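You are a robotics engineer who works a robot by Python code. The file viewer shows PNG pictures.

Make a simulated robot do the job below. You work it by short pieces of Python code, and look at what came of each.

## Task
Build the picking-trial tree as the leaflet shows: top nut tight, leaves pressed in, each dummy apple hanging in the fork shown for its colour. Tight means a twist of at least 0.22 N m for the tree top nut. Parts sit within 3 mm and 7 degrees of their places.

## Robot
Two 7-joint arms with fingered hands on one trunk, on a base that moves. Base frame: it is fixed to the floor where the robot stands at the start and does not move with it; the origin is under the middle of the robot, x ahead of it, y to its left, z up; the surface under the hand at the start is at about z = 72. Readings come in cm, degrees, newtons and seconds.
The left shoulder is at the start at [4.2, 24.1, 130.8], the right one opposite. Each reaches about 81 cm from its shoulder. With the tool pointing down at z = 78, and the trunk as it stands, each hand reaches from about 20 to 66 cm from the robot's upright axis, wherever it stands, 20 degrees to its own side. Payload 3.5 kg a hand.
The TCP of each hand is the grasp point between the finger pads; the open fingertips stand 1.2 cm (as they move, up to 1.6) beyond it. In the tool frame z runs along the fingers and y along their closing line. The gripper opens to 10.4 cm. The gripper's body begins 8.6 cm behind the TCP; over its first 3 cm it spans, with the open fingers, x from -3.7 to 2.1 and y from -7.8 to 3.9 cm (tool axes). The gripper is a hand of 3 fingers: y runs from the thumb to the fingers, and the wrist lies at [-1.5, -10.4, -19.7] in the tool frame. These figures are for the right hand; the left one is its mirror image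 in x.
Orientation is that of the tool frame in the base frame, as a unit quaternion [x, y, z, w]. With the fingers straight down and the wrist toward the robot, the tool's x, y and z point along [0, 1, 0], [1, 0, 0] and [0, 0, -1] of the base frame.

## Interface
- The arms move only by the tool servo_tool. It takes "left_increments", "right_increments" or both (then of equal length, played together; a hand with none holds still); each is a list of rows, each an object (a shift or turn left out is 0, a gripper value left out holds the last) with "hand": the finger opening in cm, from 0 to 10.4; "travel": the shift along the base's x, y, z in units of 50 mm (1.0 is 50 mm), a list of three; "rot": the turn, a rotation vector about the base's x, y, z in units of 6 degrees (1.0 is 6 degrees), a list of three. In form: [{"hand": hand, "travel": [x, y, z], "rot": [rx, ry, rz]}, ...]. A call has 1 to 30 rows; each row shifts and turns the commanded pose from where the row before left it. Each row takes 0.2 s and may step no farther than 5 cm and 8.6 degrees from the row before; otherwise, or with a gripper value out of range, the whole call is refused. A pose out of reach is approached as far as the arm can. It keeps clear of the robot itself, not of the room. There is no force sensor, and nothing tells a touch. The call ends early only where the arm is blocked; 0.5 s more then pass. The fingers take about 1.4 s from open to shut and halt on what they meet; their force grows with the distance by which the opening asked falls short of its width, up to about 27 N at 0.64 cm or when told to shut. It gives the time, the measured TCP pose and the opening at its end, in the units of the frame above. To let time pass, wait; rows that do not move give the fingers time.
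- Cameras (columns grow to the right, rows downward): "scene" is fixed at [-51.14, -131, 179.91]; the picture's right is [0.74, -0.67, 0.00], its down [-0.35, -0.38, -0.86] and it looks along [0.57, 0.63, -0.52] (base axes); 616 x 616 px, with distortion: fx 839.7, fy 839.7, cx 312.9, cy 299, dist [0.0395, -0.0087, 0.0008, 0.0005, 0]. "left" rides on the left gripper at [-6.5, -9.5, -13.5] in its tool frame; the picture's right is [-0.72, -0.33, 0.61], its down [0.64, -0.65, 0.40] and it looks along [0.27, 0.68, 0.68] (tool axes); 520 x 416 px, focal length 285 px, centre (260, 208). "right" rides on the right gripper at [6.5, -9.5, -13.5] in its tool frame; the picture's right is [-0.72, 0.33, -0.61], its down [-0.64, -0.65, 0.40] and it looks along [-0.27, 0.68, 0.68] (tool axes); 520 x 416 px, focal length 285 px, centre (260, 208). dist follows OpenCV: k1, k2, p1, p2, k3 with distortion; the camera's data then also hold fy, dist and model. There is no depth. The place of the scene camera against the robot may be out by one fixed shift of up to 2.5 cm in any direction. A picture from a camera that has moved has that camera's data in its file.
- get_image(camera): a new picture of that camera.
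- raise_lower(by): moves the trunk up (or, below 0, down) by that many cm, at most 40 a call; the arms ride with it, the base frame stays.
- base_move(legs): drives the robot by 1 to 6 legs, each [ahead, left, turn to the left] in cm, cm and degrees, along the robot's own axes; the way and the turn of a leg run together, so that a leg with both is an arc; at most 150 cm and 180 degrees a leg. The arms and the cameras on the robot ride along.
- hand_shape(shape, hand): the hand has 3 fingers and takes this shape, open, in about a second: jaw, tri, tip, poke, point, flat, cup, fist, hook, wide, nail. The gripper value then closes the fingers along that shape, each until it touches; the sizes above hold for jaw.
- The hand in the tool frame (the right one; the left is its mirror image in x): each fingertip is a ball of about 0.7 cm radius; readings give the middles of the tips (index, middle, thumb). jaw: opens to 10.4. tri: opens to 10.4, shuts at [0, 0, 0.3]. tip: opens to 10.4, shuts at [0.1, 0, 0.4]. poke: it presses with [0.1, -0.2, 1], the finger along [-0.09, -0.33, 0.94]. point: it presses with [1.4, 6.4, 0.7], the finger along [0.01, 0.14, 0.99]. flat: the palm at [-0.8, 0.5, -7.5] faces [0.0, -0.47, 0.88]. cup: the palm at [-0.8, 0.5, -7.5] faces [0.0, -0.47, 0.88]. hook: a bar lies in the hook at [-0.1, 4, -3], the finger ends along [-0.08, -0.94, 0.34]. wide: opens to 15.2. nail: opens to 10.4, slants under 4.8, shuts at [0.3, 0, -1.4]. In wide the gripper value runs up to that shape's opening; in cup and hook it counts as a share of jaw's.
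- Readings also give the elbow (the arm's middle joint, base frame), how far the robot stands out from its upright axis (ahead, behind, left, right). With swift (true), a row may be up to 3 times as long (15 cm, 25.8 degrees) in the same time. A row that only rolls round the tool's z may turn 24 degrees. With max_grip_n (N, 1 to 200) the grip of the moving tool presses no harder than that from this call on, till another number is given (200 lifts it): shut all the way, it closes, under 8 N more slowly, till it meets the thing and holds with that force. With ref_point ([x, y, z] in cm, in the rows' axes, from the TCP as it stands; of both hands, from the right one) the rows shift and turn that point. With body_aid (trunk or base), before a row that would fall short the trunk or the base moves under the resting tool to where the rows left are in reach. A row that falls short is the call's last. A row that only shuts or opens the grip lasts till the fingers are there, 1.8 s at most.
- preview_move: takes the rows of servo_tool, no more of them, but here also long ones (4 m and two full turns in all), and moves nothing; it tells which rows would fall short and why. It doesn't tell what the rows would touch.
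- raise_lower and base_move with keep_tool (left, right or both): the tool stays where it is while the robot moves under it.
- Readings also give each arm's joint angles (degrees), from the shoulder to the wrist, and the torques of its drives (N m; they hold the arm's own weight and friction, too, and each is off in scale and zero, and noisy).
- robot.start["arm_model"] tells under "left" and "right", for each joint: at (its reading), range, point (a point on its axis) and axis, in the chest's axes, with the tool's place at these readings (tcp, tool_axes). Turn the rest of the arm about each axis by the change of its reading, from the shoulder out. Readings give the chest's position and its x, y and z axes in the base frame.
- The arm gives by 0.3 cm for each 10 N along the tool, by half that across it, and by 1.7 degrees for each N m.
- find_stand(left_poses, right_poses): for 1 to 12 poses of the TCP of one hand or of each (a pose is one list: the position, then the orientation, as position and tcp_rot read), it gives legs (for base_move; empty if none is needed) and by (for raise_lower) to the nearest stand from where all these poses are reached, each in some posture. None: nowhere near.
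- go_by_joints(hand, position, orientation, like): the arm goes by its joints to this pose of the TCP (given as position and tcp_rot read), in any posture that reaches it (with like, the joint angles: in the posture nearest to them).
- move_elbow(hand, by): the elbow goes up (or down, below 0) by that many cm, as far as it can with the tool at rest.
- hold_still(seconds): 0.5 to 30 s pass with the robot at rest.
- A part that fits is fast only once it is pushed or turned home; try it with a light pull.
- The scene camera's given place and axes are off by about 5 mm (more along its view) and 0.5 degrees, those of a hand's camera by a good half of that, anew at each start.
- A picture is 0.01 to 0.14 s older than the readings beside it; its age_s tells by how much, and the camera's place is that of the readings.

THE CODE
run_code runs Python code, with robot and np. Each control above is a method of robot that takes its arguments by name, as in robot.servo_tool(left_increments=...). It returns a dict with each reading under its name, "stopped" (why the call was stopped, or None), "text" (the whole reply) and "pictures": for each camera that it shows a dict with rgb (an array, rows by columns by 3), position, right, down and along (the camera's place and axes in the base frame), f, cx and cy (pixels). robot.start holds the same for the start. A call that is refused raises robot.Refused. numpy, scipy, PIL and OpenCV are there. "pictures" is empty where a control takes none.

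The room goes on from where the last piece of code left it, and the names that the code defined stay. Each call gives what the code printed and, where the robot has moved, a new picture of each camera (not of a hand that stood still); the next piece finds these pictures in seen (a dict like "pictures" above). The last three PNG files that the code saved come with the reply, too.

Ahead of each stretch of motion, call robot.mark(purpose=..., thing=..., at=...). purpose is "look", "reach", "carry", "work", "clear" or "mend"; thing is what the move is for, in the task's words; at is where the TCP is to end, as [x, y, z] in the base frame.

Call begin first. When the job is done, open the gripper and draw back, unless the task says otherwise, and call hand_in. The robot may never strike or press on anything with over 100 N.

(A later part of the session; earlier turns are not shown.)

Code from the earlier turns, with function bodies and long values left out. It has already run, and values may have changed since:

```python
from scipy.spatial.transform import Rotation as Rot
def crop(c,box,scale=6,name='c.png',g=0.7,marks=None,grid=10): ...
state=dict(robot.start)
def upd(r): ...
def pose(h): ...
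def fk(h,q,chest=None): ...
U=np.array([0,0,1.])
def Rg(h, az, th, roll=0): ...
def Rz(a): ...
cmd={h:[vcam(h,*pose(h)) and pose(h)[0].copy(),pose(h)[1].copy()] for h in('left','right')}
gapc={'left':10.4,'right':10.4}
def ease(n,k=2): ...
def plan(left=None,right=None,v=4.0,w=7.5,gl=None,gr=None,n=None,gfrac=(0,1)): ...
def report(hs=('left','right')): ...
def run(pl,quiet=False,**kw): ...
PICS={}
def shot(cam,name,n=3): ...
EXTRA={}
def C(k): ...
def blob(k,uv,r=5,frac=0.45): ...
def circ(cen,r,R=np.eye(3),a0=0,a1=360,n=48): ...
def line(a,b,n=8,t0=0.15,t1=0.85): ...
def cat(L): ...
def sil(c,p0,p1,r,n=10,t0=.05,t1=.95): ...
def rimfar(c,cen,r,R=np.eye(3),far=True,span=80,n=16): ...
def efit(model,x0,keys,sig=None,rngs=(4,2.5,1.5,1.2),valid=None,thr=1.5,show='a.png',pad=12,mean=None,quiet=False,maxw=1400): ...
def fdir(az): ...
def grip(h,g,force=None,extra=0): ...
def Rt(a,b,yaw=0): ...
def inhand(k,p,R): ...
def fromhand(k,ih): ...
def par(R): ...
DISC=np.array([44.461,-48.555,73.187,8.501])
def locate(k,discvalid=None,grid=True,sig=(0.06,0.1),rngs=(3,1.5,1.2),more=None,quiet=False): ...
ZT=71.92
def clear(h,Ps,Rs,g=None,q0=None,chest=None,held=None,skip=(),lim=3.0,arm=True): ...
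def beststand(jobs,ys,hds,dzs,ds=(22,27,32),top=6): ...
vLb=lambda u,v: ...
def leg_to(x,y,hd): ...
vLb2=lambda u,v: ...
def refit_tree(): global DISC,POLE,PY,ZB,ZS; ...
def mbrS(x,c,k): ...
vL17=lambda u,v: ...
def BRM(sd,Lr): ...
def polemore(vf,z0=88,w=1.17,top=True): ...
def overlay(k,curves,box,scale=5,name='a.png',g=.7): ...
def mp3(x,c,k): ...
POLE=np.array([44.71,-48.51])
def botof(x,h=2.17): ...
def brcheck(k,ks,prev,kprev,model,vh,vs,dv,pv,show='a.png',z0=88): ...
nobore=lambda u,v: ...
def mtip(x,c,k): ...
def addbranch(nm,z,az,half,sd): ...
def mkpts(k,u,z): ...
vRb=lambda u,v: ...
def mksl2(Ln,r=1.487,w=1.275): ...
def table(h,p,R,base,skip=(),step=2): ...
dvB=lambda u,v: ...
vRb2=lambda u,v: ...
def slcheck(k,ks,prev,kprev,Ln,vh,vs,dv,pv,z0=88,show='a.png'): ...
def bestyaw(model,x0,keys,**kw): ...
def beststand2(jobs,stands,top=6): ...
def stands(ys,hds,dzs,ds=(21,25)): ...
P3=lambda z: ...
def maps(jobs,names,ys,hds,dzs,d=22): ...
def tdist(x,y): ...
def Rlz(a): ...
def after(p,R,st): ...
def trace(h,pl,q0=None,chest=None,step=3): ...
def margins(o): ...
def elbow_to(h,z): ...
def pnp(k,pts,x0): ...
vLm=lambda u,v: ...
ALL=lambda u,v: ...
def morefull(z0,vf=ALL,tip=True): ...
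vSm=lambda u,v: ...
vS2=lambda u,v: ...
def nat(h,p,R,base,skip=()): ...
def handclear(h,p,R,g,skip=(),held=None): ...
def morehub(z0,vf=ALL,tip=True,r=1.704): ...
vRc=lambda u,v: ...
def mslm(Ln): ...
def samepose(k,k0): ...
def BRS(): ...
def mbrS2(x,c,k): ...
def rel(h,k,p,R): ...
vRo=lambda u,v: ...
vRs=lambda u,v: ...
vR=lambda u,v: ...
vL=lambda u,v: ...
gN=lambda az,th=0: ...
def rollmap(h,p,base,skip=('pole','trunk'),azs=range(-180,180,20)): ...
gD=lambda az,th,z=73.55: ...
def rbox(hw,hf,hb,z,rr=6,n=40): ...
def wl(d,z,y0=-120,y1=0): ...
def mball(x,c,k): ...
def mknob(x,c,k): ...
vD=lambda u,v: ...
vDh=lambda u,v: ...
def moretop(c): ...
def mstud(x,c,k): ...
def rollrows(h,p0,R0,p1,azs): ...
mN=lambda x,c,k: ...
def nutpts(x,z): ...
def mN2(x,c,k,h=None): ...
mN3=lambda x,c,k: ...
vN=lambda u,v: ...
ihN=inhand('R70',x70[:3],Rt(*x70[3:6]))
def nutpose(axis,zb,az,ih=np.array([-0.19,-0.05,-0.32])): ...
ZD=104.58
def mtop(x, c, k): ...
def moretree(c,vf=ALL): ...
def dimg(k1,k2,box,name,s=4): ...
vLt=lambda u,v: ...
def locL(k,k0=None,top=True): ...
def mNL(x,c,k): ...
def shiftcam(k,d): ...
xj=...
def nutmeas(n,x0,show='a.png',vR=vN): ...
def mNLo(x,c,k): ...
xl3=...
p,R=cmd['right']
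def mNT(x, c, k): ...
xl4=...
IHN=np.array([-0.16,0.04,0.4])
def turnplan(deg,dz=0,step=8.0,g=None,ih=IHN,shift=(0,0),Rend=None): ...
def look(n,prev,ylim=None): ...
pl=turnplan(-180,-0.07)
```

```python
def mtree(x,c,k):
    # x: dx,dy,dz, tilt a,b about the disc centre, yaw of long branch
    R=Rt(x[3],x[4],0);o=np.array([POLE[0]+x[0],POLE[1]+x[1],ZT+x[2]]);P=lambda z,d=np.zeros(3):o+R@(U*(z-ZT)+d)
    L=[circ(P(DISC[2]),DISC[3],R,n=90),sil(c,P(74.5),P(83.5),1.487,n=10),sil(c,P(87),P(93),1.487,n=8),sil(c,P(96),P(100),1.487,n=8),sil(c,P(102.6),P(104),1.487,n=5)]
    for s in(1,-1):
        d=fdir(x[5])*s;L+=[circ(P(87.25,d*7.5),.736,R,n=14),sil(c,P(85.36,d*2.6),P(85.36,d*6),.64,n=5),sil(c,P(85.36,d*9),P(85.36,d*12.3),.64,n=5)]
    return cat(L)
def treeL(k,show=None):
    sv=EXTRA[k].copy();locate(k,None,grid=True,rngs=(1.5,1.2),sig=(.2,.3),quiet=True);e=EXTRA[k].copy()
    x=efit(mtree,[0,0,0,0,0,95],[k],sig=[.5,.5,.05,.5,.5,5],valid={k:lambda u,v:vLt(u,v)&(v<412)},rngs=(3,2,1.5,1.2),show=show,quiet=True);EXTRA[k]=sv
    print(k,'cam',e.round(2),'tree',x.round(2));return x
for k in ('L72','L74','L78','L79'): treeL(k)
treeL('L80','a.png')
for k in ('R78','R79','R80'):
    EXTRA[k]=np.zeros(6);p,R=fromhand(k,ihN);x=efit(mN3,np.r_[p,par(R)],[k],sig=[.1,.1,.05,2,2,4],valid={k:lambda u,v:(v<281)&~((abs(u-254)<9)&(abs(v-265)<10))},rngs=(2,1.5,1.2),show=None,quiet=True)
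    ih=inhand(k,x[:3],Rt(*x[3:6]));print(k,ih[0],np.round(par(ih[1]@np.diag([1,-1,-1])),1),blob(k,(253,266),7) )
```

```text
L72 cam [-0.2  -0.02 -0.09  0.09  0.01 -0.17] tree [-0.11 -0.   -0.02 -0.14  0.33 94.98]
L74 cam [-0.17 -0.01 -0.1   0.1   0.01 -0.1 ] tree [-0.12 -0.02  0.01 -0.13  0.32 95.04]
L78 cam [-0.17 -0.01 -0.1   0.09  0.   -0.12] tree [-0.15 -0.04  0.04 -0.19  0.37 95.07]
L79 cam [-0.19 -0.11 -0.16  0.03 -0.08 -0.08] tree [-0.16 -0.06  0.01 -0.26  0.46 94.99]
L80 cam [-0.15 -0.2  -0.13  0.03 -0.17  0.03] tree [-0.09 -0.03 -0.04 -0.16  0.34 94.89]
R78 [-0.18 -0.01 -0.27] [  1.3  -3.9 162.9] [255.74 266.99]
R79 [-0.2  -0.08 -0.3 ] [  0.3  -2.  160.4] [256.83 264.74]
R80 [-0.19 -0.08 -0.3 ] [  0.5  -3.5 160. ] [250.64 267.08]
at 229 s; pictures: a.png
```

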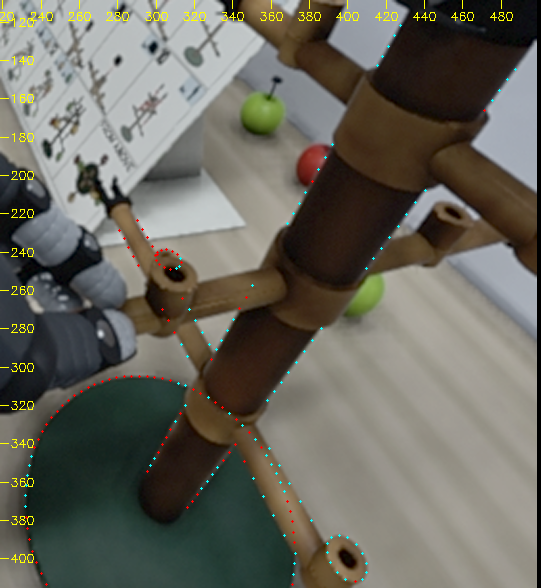

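```python
AXC=cmd['right'][0]+cmd['right'][1]@IHN;print(AXC)
def rollplan(deg,step=20,dz=0,pre=None):
    # pure rolls about the vertical tool z; any small shift or levelling rides on the slow first and last rows
    p0,R0=cmd['right'];N=1
    while ease(N)[1]<abs(deg)/step: N+=1
    e=ease(N)[0];da=np.diff(e)*deg;slow=np.where(np.abs(da)<7.8)[0];rows=[];P=[p0.copy()];Rs=[R0.copy()]
    for i in range(N):
        row=dict(rot=[0.,0.,float(da[i])/6]);p=P[-1].copy();R=Rz(da[i])@Rs[-1]
        if i in slow and dz: row['travel']=[0.,0.,dz/len(slow)/5];p[2]+=dz/len(slow)
        rows.append(row);P.append(p);Rs.append(R)
    return {'right':dict(rows=rows,P=np.array(P),R=np.array(Rs),g=None)}
grip('right',5.2)
p,R=cmd['right'];az0=100
pl0=plan(right=[(np.array([44.87,-48.37,p[2]+0.15]),Rg('right',az0+6,0))],v=1,n=1)
sv=cmd['right'];cmd['right']=[pl0['right']['P'][-1],pl0['right']['R'][-1]]
pl=rollplan(264,20);cmd['right']=sv
pl['right']['rows']=pl0['right']['rows']+pl['right']['rows'];print(len(pl['right']['rows']),[round(r['rot'][2]*6,1) for r in pl['right']['rows']])
run(pl)
tq0=np.array(state['right_joint torques'])
look(81,78)
xa=efit(mNT,xl4+np.array([0,0,-.1,0,0,0]),['L81'],sig=[.05,.05,.5,2,2,8],valid={'L81':lambda u,v:(u<512)},rngs=(4,3,2,1.5,1.2),show='c.png')
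EXTRA['R81']=np.zeros(6);p,R=fromhand('R81',ihN);x=efit(mN3,np.r_[p,par(R)],['R81'],sig=[.3,.3,.2,1,1,8],valid={'R81':lambda u,v:~((abs(u-254)<9)&(abs(v-265)<10))},rngs=(4,2,1.5,1.2),show='b.png')
print(inhand('R81',x[:3],Rt(*x[3:6]))[0])
```

```text
[ 44.88 -48.35 105.59]
right gap 5.08 tips [[0.65, 3.29, 0.39], [-1.05, 3.28, 0.44], [-0.03, -3.38, 0.3]] stopped None t 230.7
17 [6.0, 6.3, 12.6, 18.9, 18.9, 18.9, 18.9, 18.9, 18.9, 18.9, 18.9, 18.9, 18.9, 18.9, 18.9, 12.6, 6.3]
right read [ 45.04 -48.54 106.3 ] read-cmd [ 0.17 -0.17  0.15] rot err [-0.03  0.34 -2.78] gap 5.18 q [76.7, 19.2, -109.9, 62.1, 108.1, -94.7, -152.3] elbow [55.13, -59.04, 139.08]
locate L81 [-0.17 -0.26 -0.25  0.11 -0.2   0.06] [219, 32, 11, 5, 13, 11] med 0.08
tq [11.97, 0.08, 2.86, -0.3, 0.09, -0.55, 0.05] [4.29, -2.36, 0.39, 3.27, -0.06, 0.07, -0.16] [[0.65, 3.29, 0.39], [-1.1, 3.28, 0.35], [-0.03, -3.38, 0.3]] 235.4
fit [44.57, -48.634, 106.551, -0.108, 0.121, -153.364] sd [0.025, 0.021, 0.006, 0.135, 0.116, 0.834] {'L81': (64, 0.08)}
fit [44.934, -48.321, 106.646, 0.74, 0.836, -152.355] sd [0.012, 0.02, 0.03, 0.285, 0.426, 1.044] {'R81': (66, 0.18)}
[ 0.04 -0.25 -0.3 ]
at 235 s; pictures: scene, right, a.png, c.png, b.png
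```

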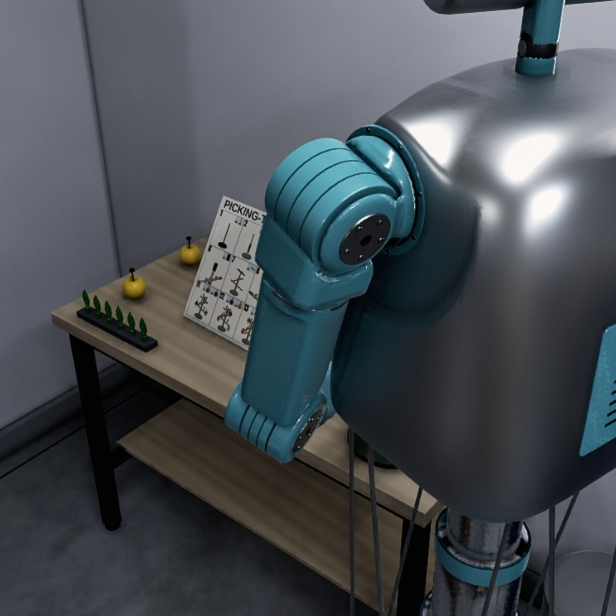

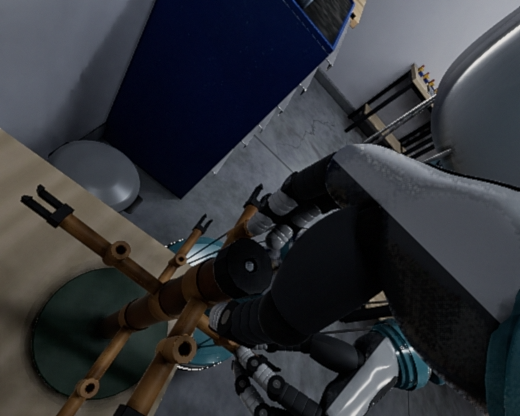

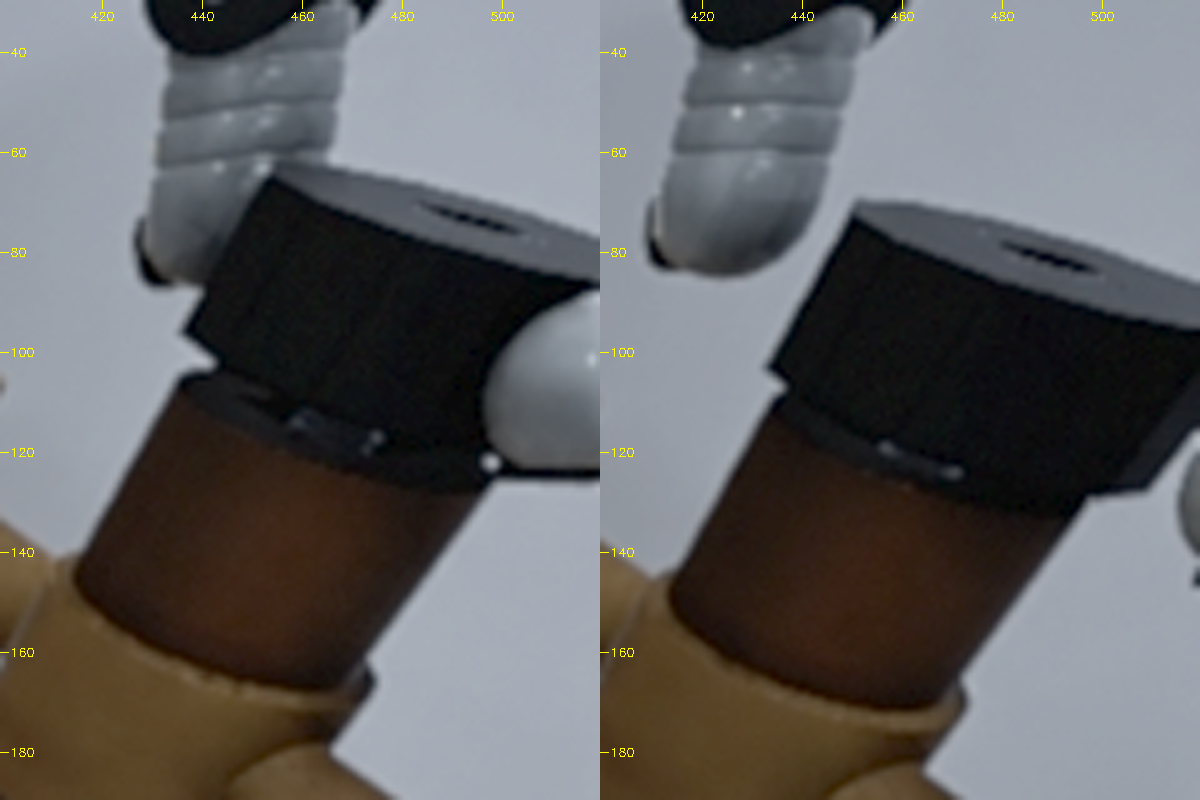

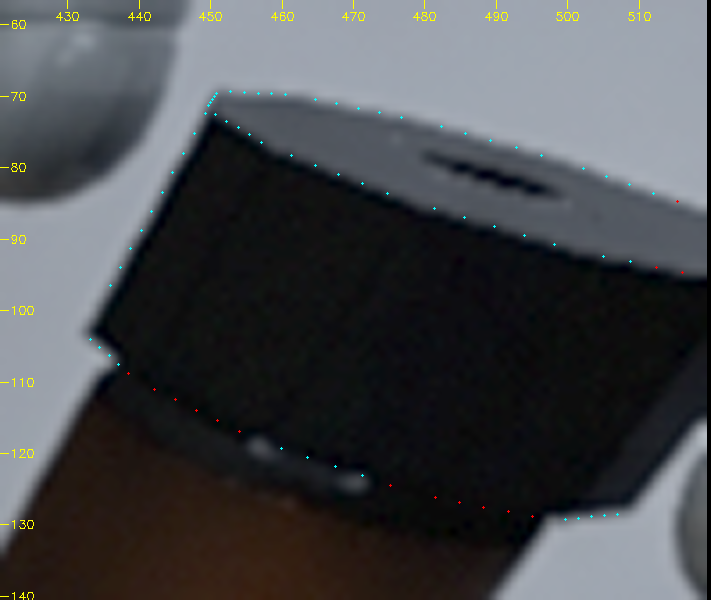

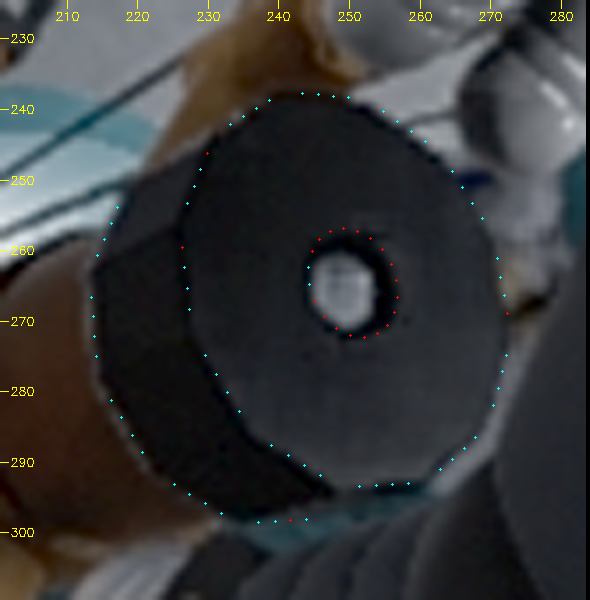

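```python
def gapL(k,show=None):
    c=C(k)
    xa_=efit(mNT,XA[0],[k],sig=[.05,.05,.5,1,1,8],valid={k:lambda u,v:(u<512)},rngs=(4,3,2,1.5,1.2),show=show,quiet=True)
    xd=efit(lambda x,c,k:cat([rimfar(c,[x[0],x[1],x[2]],1.487,far=False,span=80,n=30),sil(c,[x[0],x[1],102.7],[x[0],x[1],104.2],1.487,n=10),rimfar(c,[x[0],x[1],x[2]-2.14],1.487,far=False,span=70,n=20)]),[xa_[0],xa_[1],ZD],[k],sig=[.01,.01,.3],rngs=(3,2,1.5),show=None,quiet=True)
    XA[0]=xa_;print(k,'nut',xa_.round(2),'D',xd.round(2),'gap',round(xa_[2]-1.47-xd[2],3))
XA=[xl4.copy()];gapL('L78');XA=[xa.copy()];gapL('L81')
r=upd(robot.servo_tool(right_increments=[dict(travel=[-0.02/5,0.1/5,0.]),dict(hand=0.)],max_grip_n=10));cmd['right'][0]=cmd['right'][0]+[-0.02,0.1,0];gapc['right']=0
report(['right']);print(state['right_joint torques'],state['right_fingertips'])
pl=turnplan(-270,-0.11,step=8.5,ih=np.array([0.05,0,0.4]),shift=(0,-0.08))
rows=pl['right']['rows'];print(len(rows))
pl=rollplan(-270,12,dz=-0.11);print([round(r['rot'][2]*6,1) for r in pl['right']['rows']])
run(pl)
look(82,80)
crop(PICS['R82'],(190,220,300,310),8,'b.png',g=.5)
```

```text
L78 nut [  44.59  -48.65  106.62   -0.01    0.09 -150.62] D [ 44.57 -48.62 104.67] gap 0.48
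L81 nut [  44.57  -48.63  106.55   -0.11    0.12 -153.41] D [ 44.57 -48.62 104.73] gap 0.347
right read [ 44.97 -48.33 106.29] read-cmd [ 0.12 -0.06  0.14] rot err [-0.13  0.22 -3.12] gap 2.84 q [76.6, 18.9, -109.9, 61.5, 108.1, -94.8, -152.4] elbow [55.48, -59.13, 139.01]
[13.01, -0.29, 3.21, -0.49, -0.05, -0.36, 0.06] [[0.53, 2.17, 0.42], [-1.12, 2.11, 0.39], [0.08, -2.31, 0.35]]
34
[-3.9, -7.8, -11.7, -11.7, -11.7, -11.7, -11.7, -11.7, -11.7, -11.7, -11.7, -11.7, -11.7, -11.7, -11.7, -11.7, -11.7, -11.7, -11.7, -11.7, -11.7, -11.7, -11.7, -7.8, -3.9]
right read [ 44.96 -48.38 106.27] read-cmd [ 0.11 -0.11  0.23] rot err [ 0.32  0.03 -2.78] gap 2.83 q [53.0, 27.1, -82.7, 98.1, 34.2, -115.0, 143.1] elbow [58.62, -65.45, 130.1]
locate L82 [-0.16 -0.19 -0.22  0.02 -0.17  0.02] [220, 31, 12, 7, 12, 14] med 0.07
tq [10.56, -0.61, 4.0, 1.27, -0.51, -0.16, 0.2] [4.68, -1.99, 0.16, 3.19, 0.02, -0.15, -0.21] [[0.58, 2.09, 0.42], [-1.07, 1.94, 0.44], [0.08, -2.31, 0.35]] 242.5
at 243 s; pictures: scene, right, a.png, b.png
```

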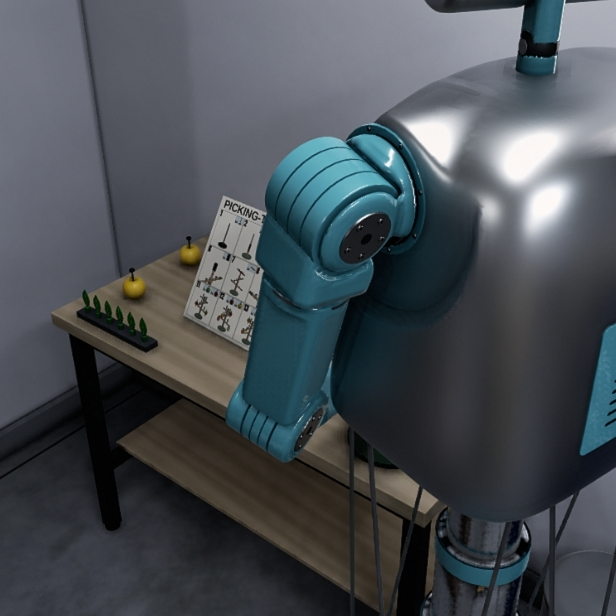

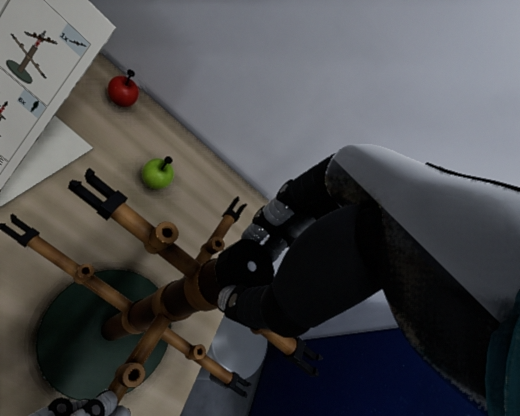

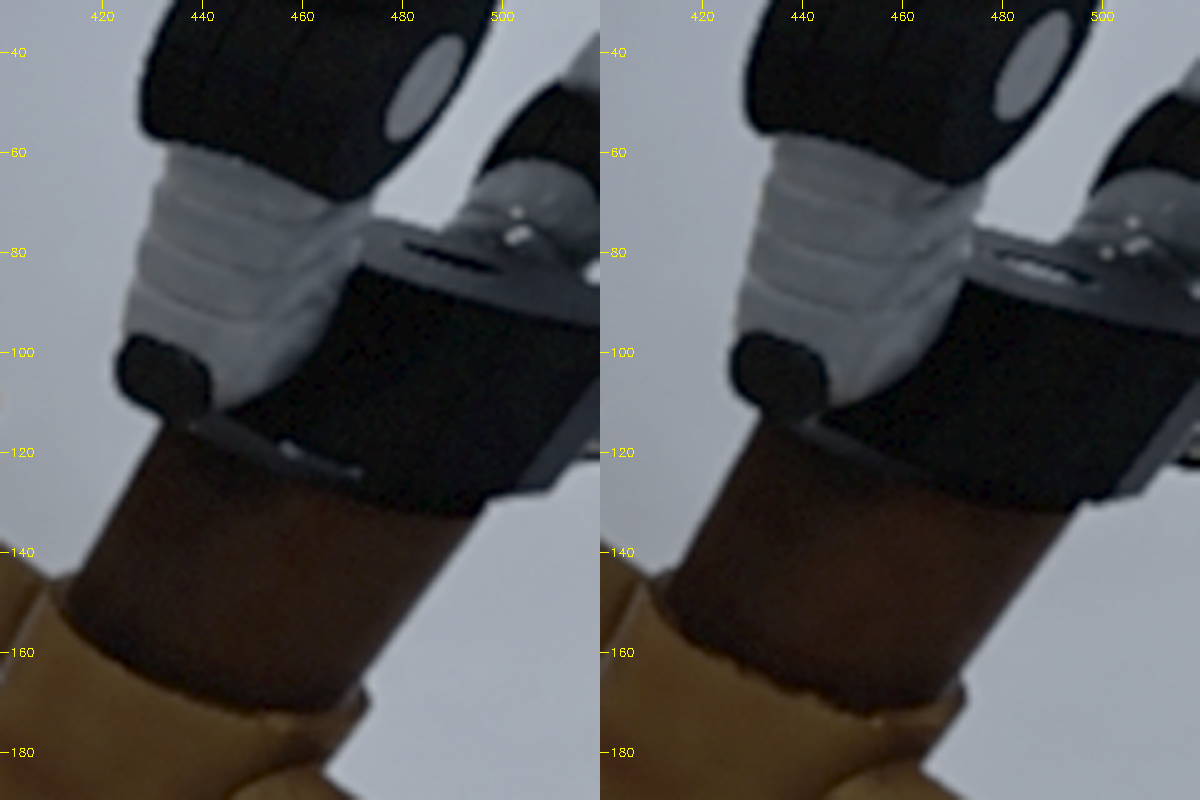

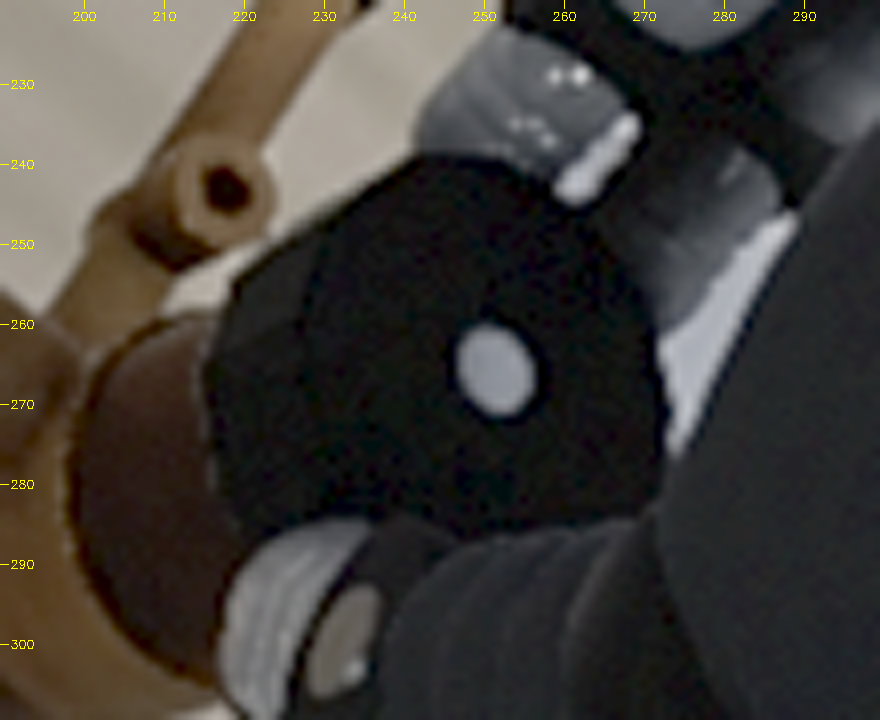

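```python
cmd['right'][1]=Rz(-2.9)@cmd['right'][1]
def openback(deg):
    pl=rollplan(deg,20);pl['right']['rows']=[dict(hand=5.2)]+pl['right']['rows'];pl['right']['g']=5.2;run(pl)
openback(280)
look(83,81);gapL('L83','c.png')
EXTRA['R83']=np.zeros(6);p,R=fromhand('R83',ihN);x=efit(mN3,np.r_[p,0,0,XA[0][5]],['R83'],sig=[.3,.3,.2,1,1,8],valid={'R83':lambda u,v:~((abs(u-252)<9)&(abs(v-265)<10))},rngs=(4,2,1.5,1.2),show='b.png')
print(inhand('R83',x[:3],Rt(*x[3:6]))[0]);treeL('L83')
```

```text
right read [ 44.89 -48.35 106.16] read-cmd [ 0.04 -0.08  0.12] rot err [ 0.06  0.36 -2.62] gap 5.07 q [75.7, 18.2, -108.5, 62.6, 103.1, -96.7, -156.7] elbow [55.12, -59.5, 138.77]
locate L83 [-0.17 -0.26 -0.26  0.11 -0.17  0.01] [219, 31, 11, 6, 13, 13] med 0.08
tq [11.91, -0.32, 3.17, -0.36, 0.16, -0.57, 0.02] [4.2, -2.08, 0.27, 3.23, 0.0, -0.05, -0.2] [[0.54, 3.2, 0.43], [-1.05, 3.25, 0.4], [0.0, -3.35, 0.26]] 248.8
L83 nut [  44.54  -48.64  106.49   -0.16    0.08 -151.74] D [ 44.53 -48.63 104.59] gap 0.427
fit [44.826, -48.213, 106.442, 0.7, -0.122, -149.04] sd [0.011, 0.023, 0.033, 0.289, 0.413, 1.096] {'R83': (62, 0.16)}
[-0.   -0.09 -0.26]
L83 cam [-0.15 -0.18 -0.15 -0.01 -0.15 -0.05] tree [-0.18 -0.03  0.05 -0.17  0.51 94.92]
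at 249 s; pictures: scene, right, a.png, c.png, b.png
```

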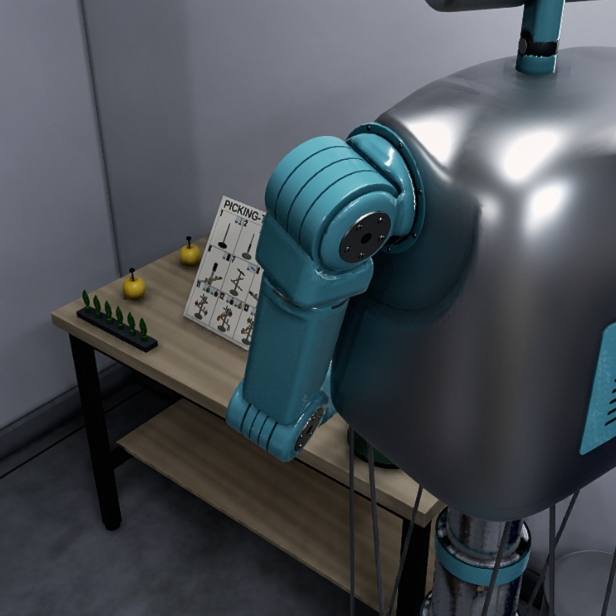

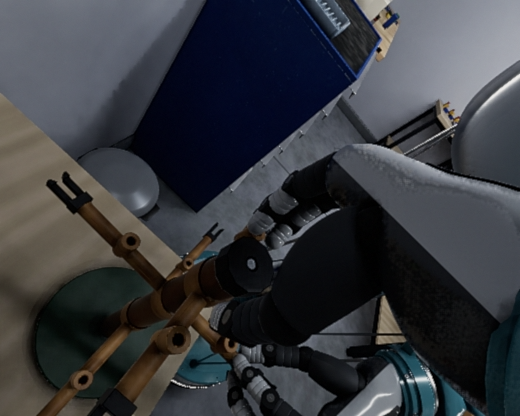

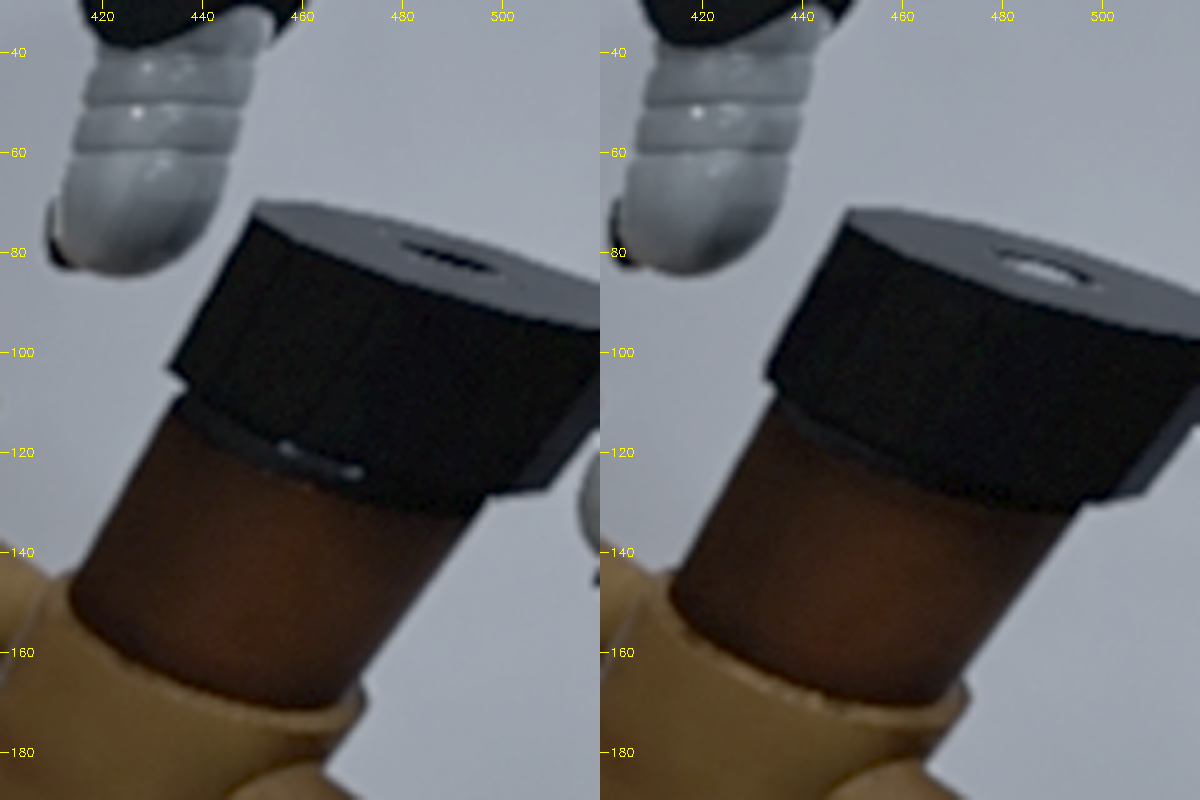

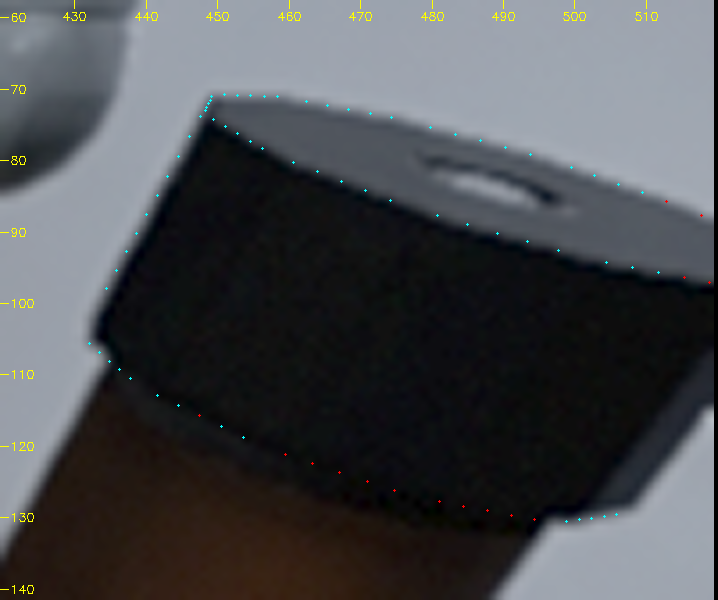

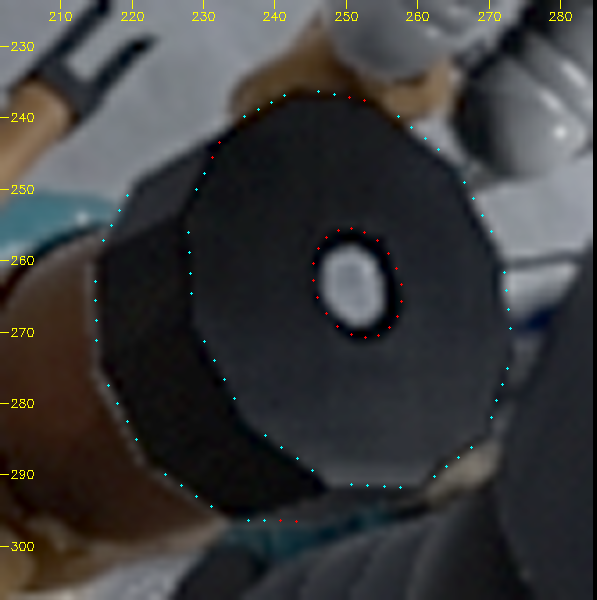

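```python
cmd['right'][1]=Rz(-2.7)@cmd['right'][1]
def stroke(deg,force=10,close=True,step=12):
    pl=rollplan(-deg,step,dz=-deg/360*0.125)
    if close: pl['right']['rows']=[dict(hand=0.)]+pl['right']['rows'];pl['right']['g']=0
    run(pl,max_grip_n=force)
    print('tq',state['right_joint torques'],state['right_fingertips'])
stroke(265)
shot('right','R84');shot('left','L84')
openback(268)
look(85,83);gapL('L85','c.png')
crop(PICS['L85'],(420,85,520,145),12,'b.png',g=.45)
```

```text
right read [ 44.89 -48.39 106.11] read-cmd [ 0.04 -0.12  0.17] rot err [0.48 0.08 0.14] gap 2.94 q [43.3, 28.6, -73.1, 103.4, 19.0, -114.3, 125.5] elbow [58.9, -68.69, 127.18]
tq [9.73, -0.32, 3.61, 1.67, -0.63, 0.15, 0.2] [[0.63, 2.2, 0.38], [-1.14, 2.08, 0.45], [-0.02, -2.18, 0.28]]
right read [ 44.86 -48.36 106.09] read-cmd [ 0.01 -0.09  0.15] rot err [0.32 0.17 0.21] gap 5.08 q [76.5, 17.6, -110.5, 63.5, 102.9, -96.0, -158.6] elbow [54.82, -59.04, 138.99]
locate L85 [-0.21 -0.25 -0.27  0.1  -0.21  0.02] [223, 29, 11, 8, 13, 15] med 0.09
tq [12.73, 0.59, 3.09, -0.08, 0.1, -0.57, 0.11] [4.18, -2.23, 0.32, 2.91, -0.06, -0.04, -0.17] [[0.57, 3.34, 0.39], [-1.1, 3.34, 0.39], [0.02, -3.36, 0.3]] 260.7
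L85 nut [  44.54  -48.66  106.39   -0.11    0.13 -137.88] D [ 44.53 -48.65 104.62] gap 0.292
at 261 s; pictures: scene, right, a.png, c.png, b.png
```

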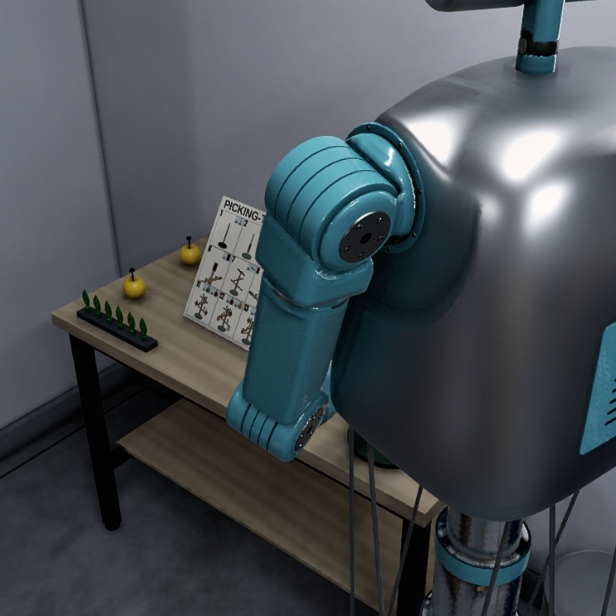

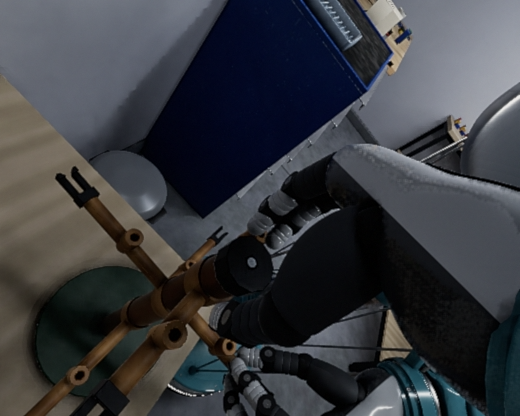

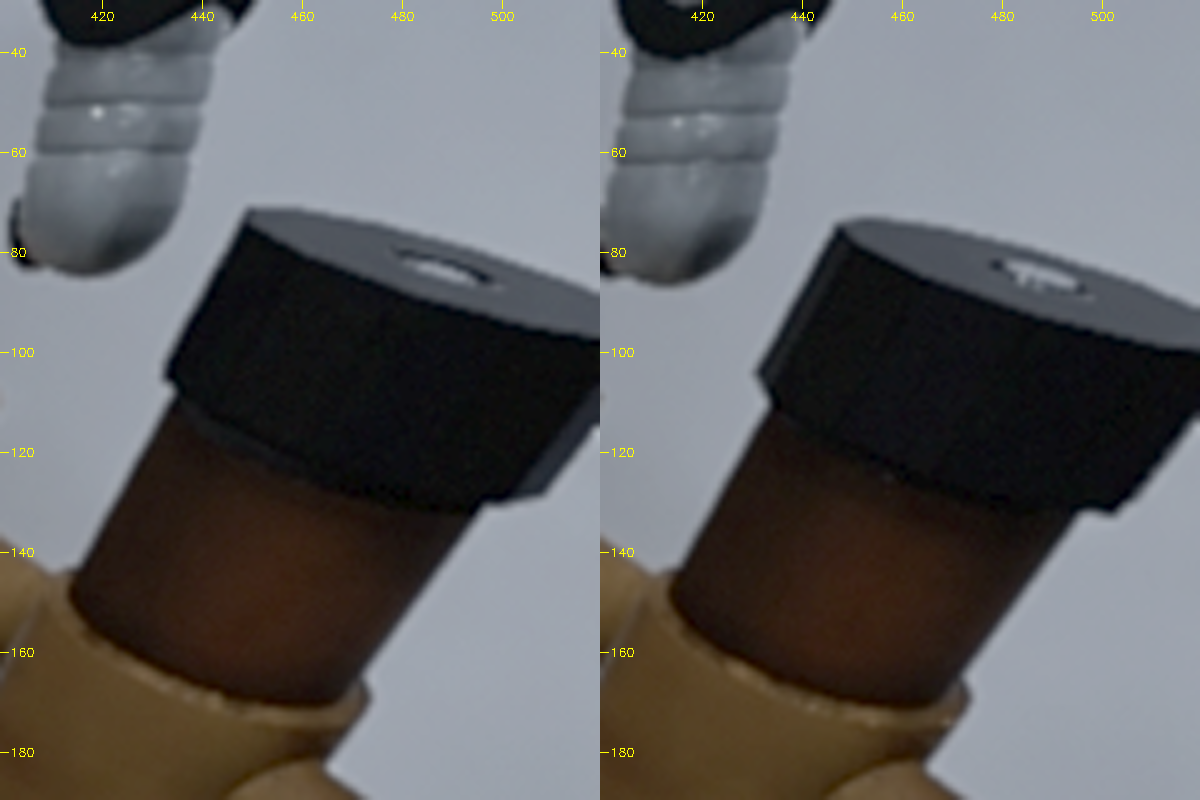

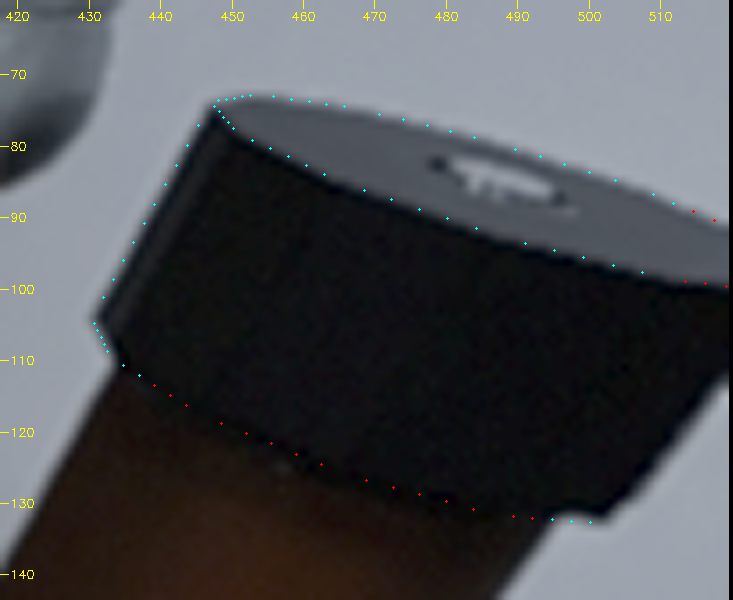

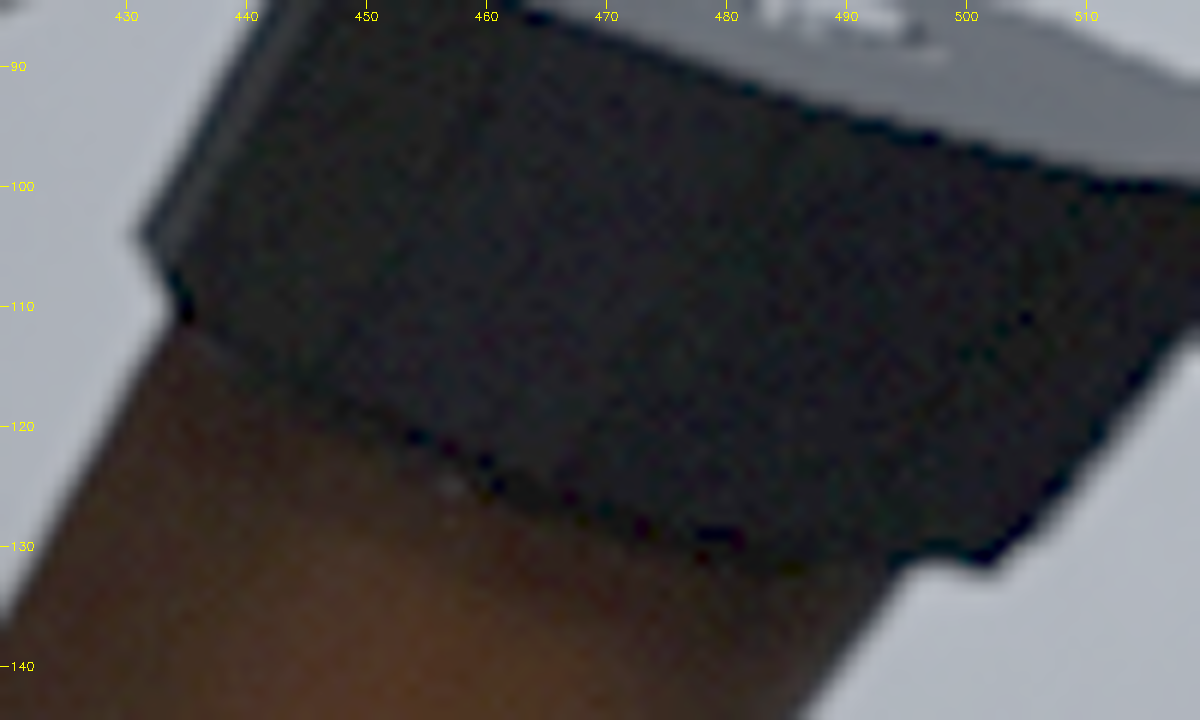

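```python
stroke(268,force=12)
shot('right','R86');shot('left','L86')
openback(268)
look(87,85);gapL('L87','c.png')
crop(PICS['L87'],(420,85,520,145),12,'b.png',g=.45);treeL('L87')
```

```text
right read [ 44.96 -48.38 106.08] read-cmd [ 0.11 -0.11  0.23] rot err [0.13 0.19 0.55] gap 2.86 q [44.9, 29.0, -75.0, 103.4, 20.9, -113.6, 126.5] elbow [59.26, -68.05, 127.78]
tq [10.24, 0.5, 4.4, 1.56, -0.85, 0.0, 0.26] [[0.58, 2.2, 0.38], [-1.23, 2.08, 0.27], [0.12, -2.15, 0.34]]
right read [ 44.96 -48.41 106.04] read-cmd [ 0.11 -0.14  0.19] rot err [-0.26  0.19  0.09] gap 5.14 q [76.8, 17.3, -111.4, 63.0, 103.8, -95.8, -158.9] elbow [54.52, -59.12, 139.11]
locate L87 [-0.22 -0.25 -0.27  0.09 -0.23  0.02] [218, 31, 11, 5, 14, 15] med 0.08
tq [12.88, 0.63, 3.07, -0.07, 0.11, -0.46, 0.13] [4.27, -2.1, 0.18, 3.08, 0.02, -0.13, -0.21] [[0.59, 3.3, 0.43], [-1.08, 3.29, 0.42], [0.04, -3.44, 0.34]] 272.8
L87 nut [  44.55  -48.64  106.29   -0.11    0.04 -134.27] D [ 44.55 -48.63 104.74] gap 0.078
L87 cam [-0.16 -0.18 -0.15 -0.01 -0.17 -0.04] tree [-0.12 -0.02  0.   -0.18  0.47 94.91]
at 273 s; pictures: scene, a.png, c.png, b.png
```

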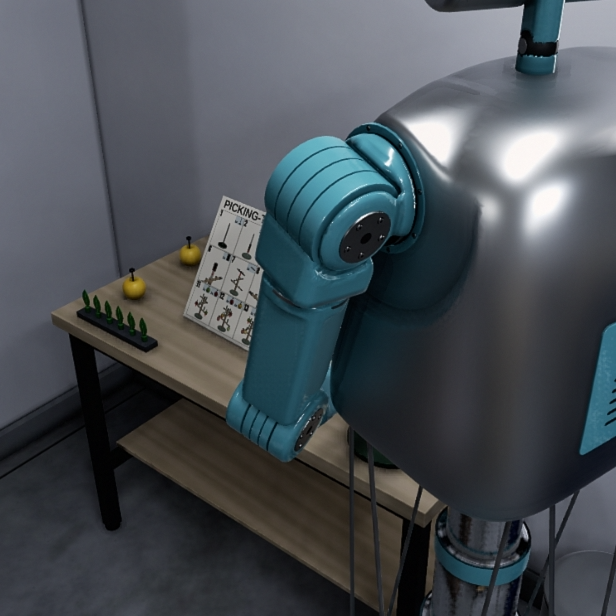

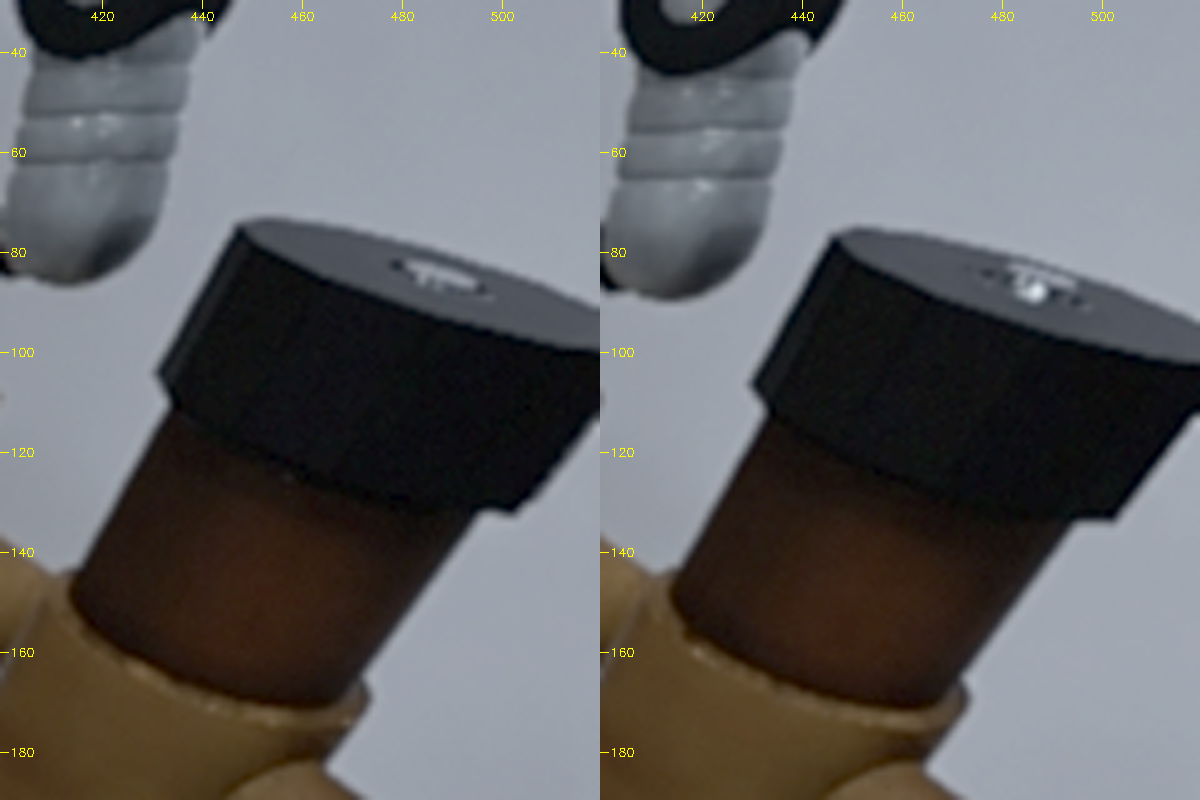

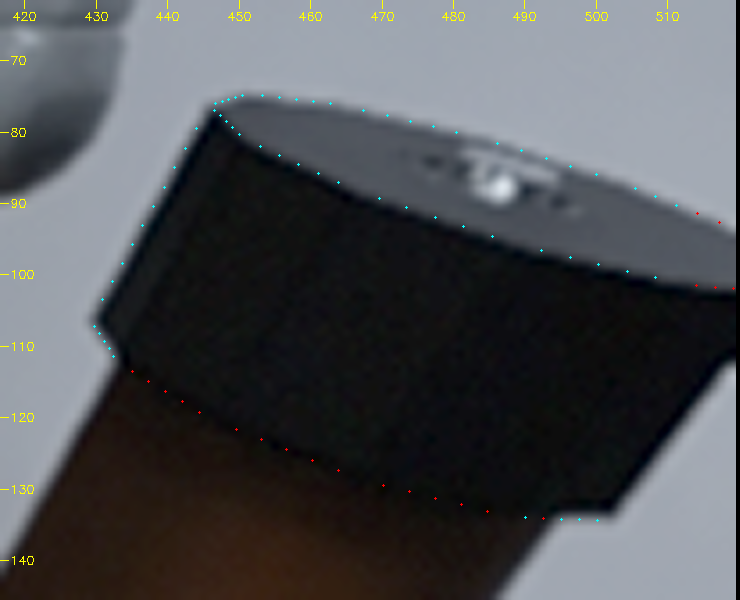

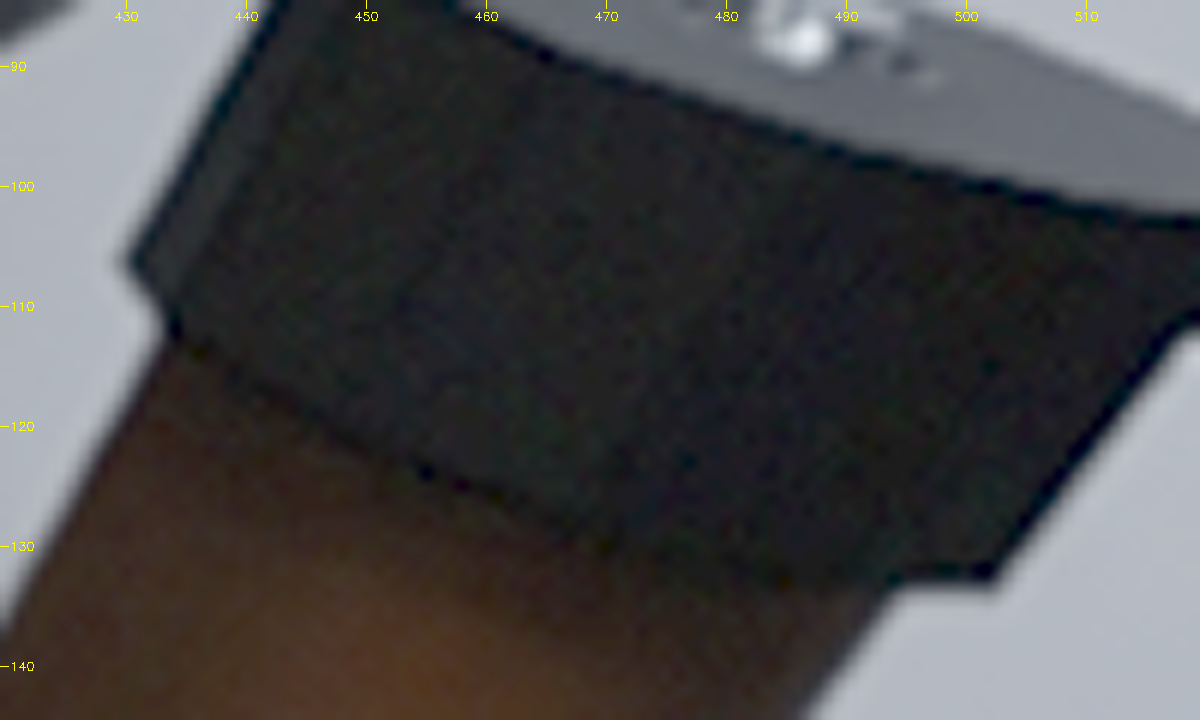

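```python
LOG=[]
def azR(): R=pose('right')[1];return np.degrees(np.arctan2(R[1,0],R[0,0]))%360
def wrench(h,dt,pt):
    q=state[h+'_joint angles'];P,R,pts,axs=fk(h,q);J=np.array([np.r_[np.cross(a,pt-p)/100,a] for p,a in zip(pts,axs)])
    s=np.array([.35,.35,.2,.2,.06,.06,.04]);A=np.vstack([J/s[:,None],np.diag([0,0,0,1/.05,1/.05,0])]);return np.linalg.lstsq(A,np.r_[dt/s,np.zeros(6)],rcond=None)[0]
def nstate(n,show='b.png'):
    nutmeas(n,None);k='R%d'%n;EXTRA[k]=np.zeros(6);p,R=fromhand(k,NI[0])
    x=efit(mN3,np.r_[p,par(R)],[k],sig=[.1,.1,.05,1,1,10],valid={k:lambda u,v:(v<281)&~((abs(u-252)<9)&(abs(v-265)<10))},rngs=(3,2,1.5,1.2),show=show,quiet=True)
    NI[0]=inhand(k,x[:3],Rt(*x[3:6]));tq=np.array(state['right_joint torques']);tl=np.array(state['left_joint torques'])
    print('az',azR().round(1),'nut yaw',x[5].round(1),'rel',((x[5]-azR())%30).round(1),'tq',tq,'left',tl,'tips',state['right_fingertips'],state['left_fingertips'])
    if LOG: print('  dW right',wrench('right',tq-LOG[-1][0],np.array([*POLE,105.6])).round(2),' dW left',wrench('left',tl-LOG[0][1],pose('left')[0]).round(2))
    LOG.append((tq,tl));treeL('L%d'%n)
EXTRA['R87']=np.zeros(6);p,R=fromhand('R87',ihN);x=efit(mN3,np.r_[p+fdir(azR())*.2,0,0,XA[0][5]],['R87'],sig=[.3,.3,.2,1,1,8],valid={'R87':lambda u,v:~((abs(u-252)<9)&(abs(v-265)<10))},rngs=(4,2,1.5,1.2),show=None)
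NI=[inhand('R87',x[:3],Rt(*x[3:6]))];print(azR(),(x[5]-azR())%30,NI[0][0])
stroke(150,force=16)
nstate(88)
```

```text
fit [44.907, -48.351, 106.392, 0.709, 0.603, -133.411] sd [0.01, 0.024, 0.033, 0.299, 0.418, 1.112] {'R87': (61, 0.2)}
17.491887024948703 29.097202538510913 [ 0.03 -0.17 -0.29]
right read [ 44.99 -48.34 106.05] read-cmd [ 0.14 -0.07  0.25] rot err [ 0.26 -0.01  0.5 ] gap 2.71 q [79.7, 54.3, -118.8, 105.7, 62.6, -19.4, 11.3] elbow [70.0, -70.57, 142.23]
tq [8.57, -0.47, 4.4, 1.29, 0.14, 0.84, 0.24] [[0.76, 2.03, 0.41], [-0.91, 1.9, 0.28], [-0.05, -2.32, 0.34]]
locate L88 [-0.24 -0.28 -0.32  0.11 -0.3   0.05] [218, 32, 10, 7, 13, 16] med 0.11
az 227.9 nut yaw 84.0 rel 6.1 tq [ 8.57 -0.47  4.4   1.29  0.14  0.84  0.24] left [ 4.01 -2.88  0.91  2.49 -0.12 -0.05 -0.12] tips [[0.76, 2.03, 0.41], [-0.91, 1.9, 0.28], [-0.05, -2.32, 0.34]] [[-0.64, 0.13, 0.29], [1.05, 0.88, 0.53], [-0.04, -1.07, 0.25]]
L88 cam [-0.16 -0.16 -0.13 -0.06 -0.21 -0.03] tree [-0.19  0.07  0.01  0.03  0.57 95.06]
at 277 s; pictures: scene, right, b.png
```

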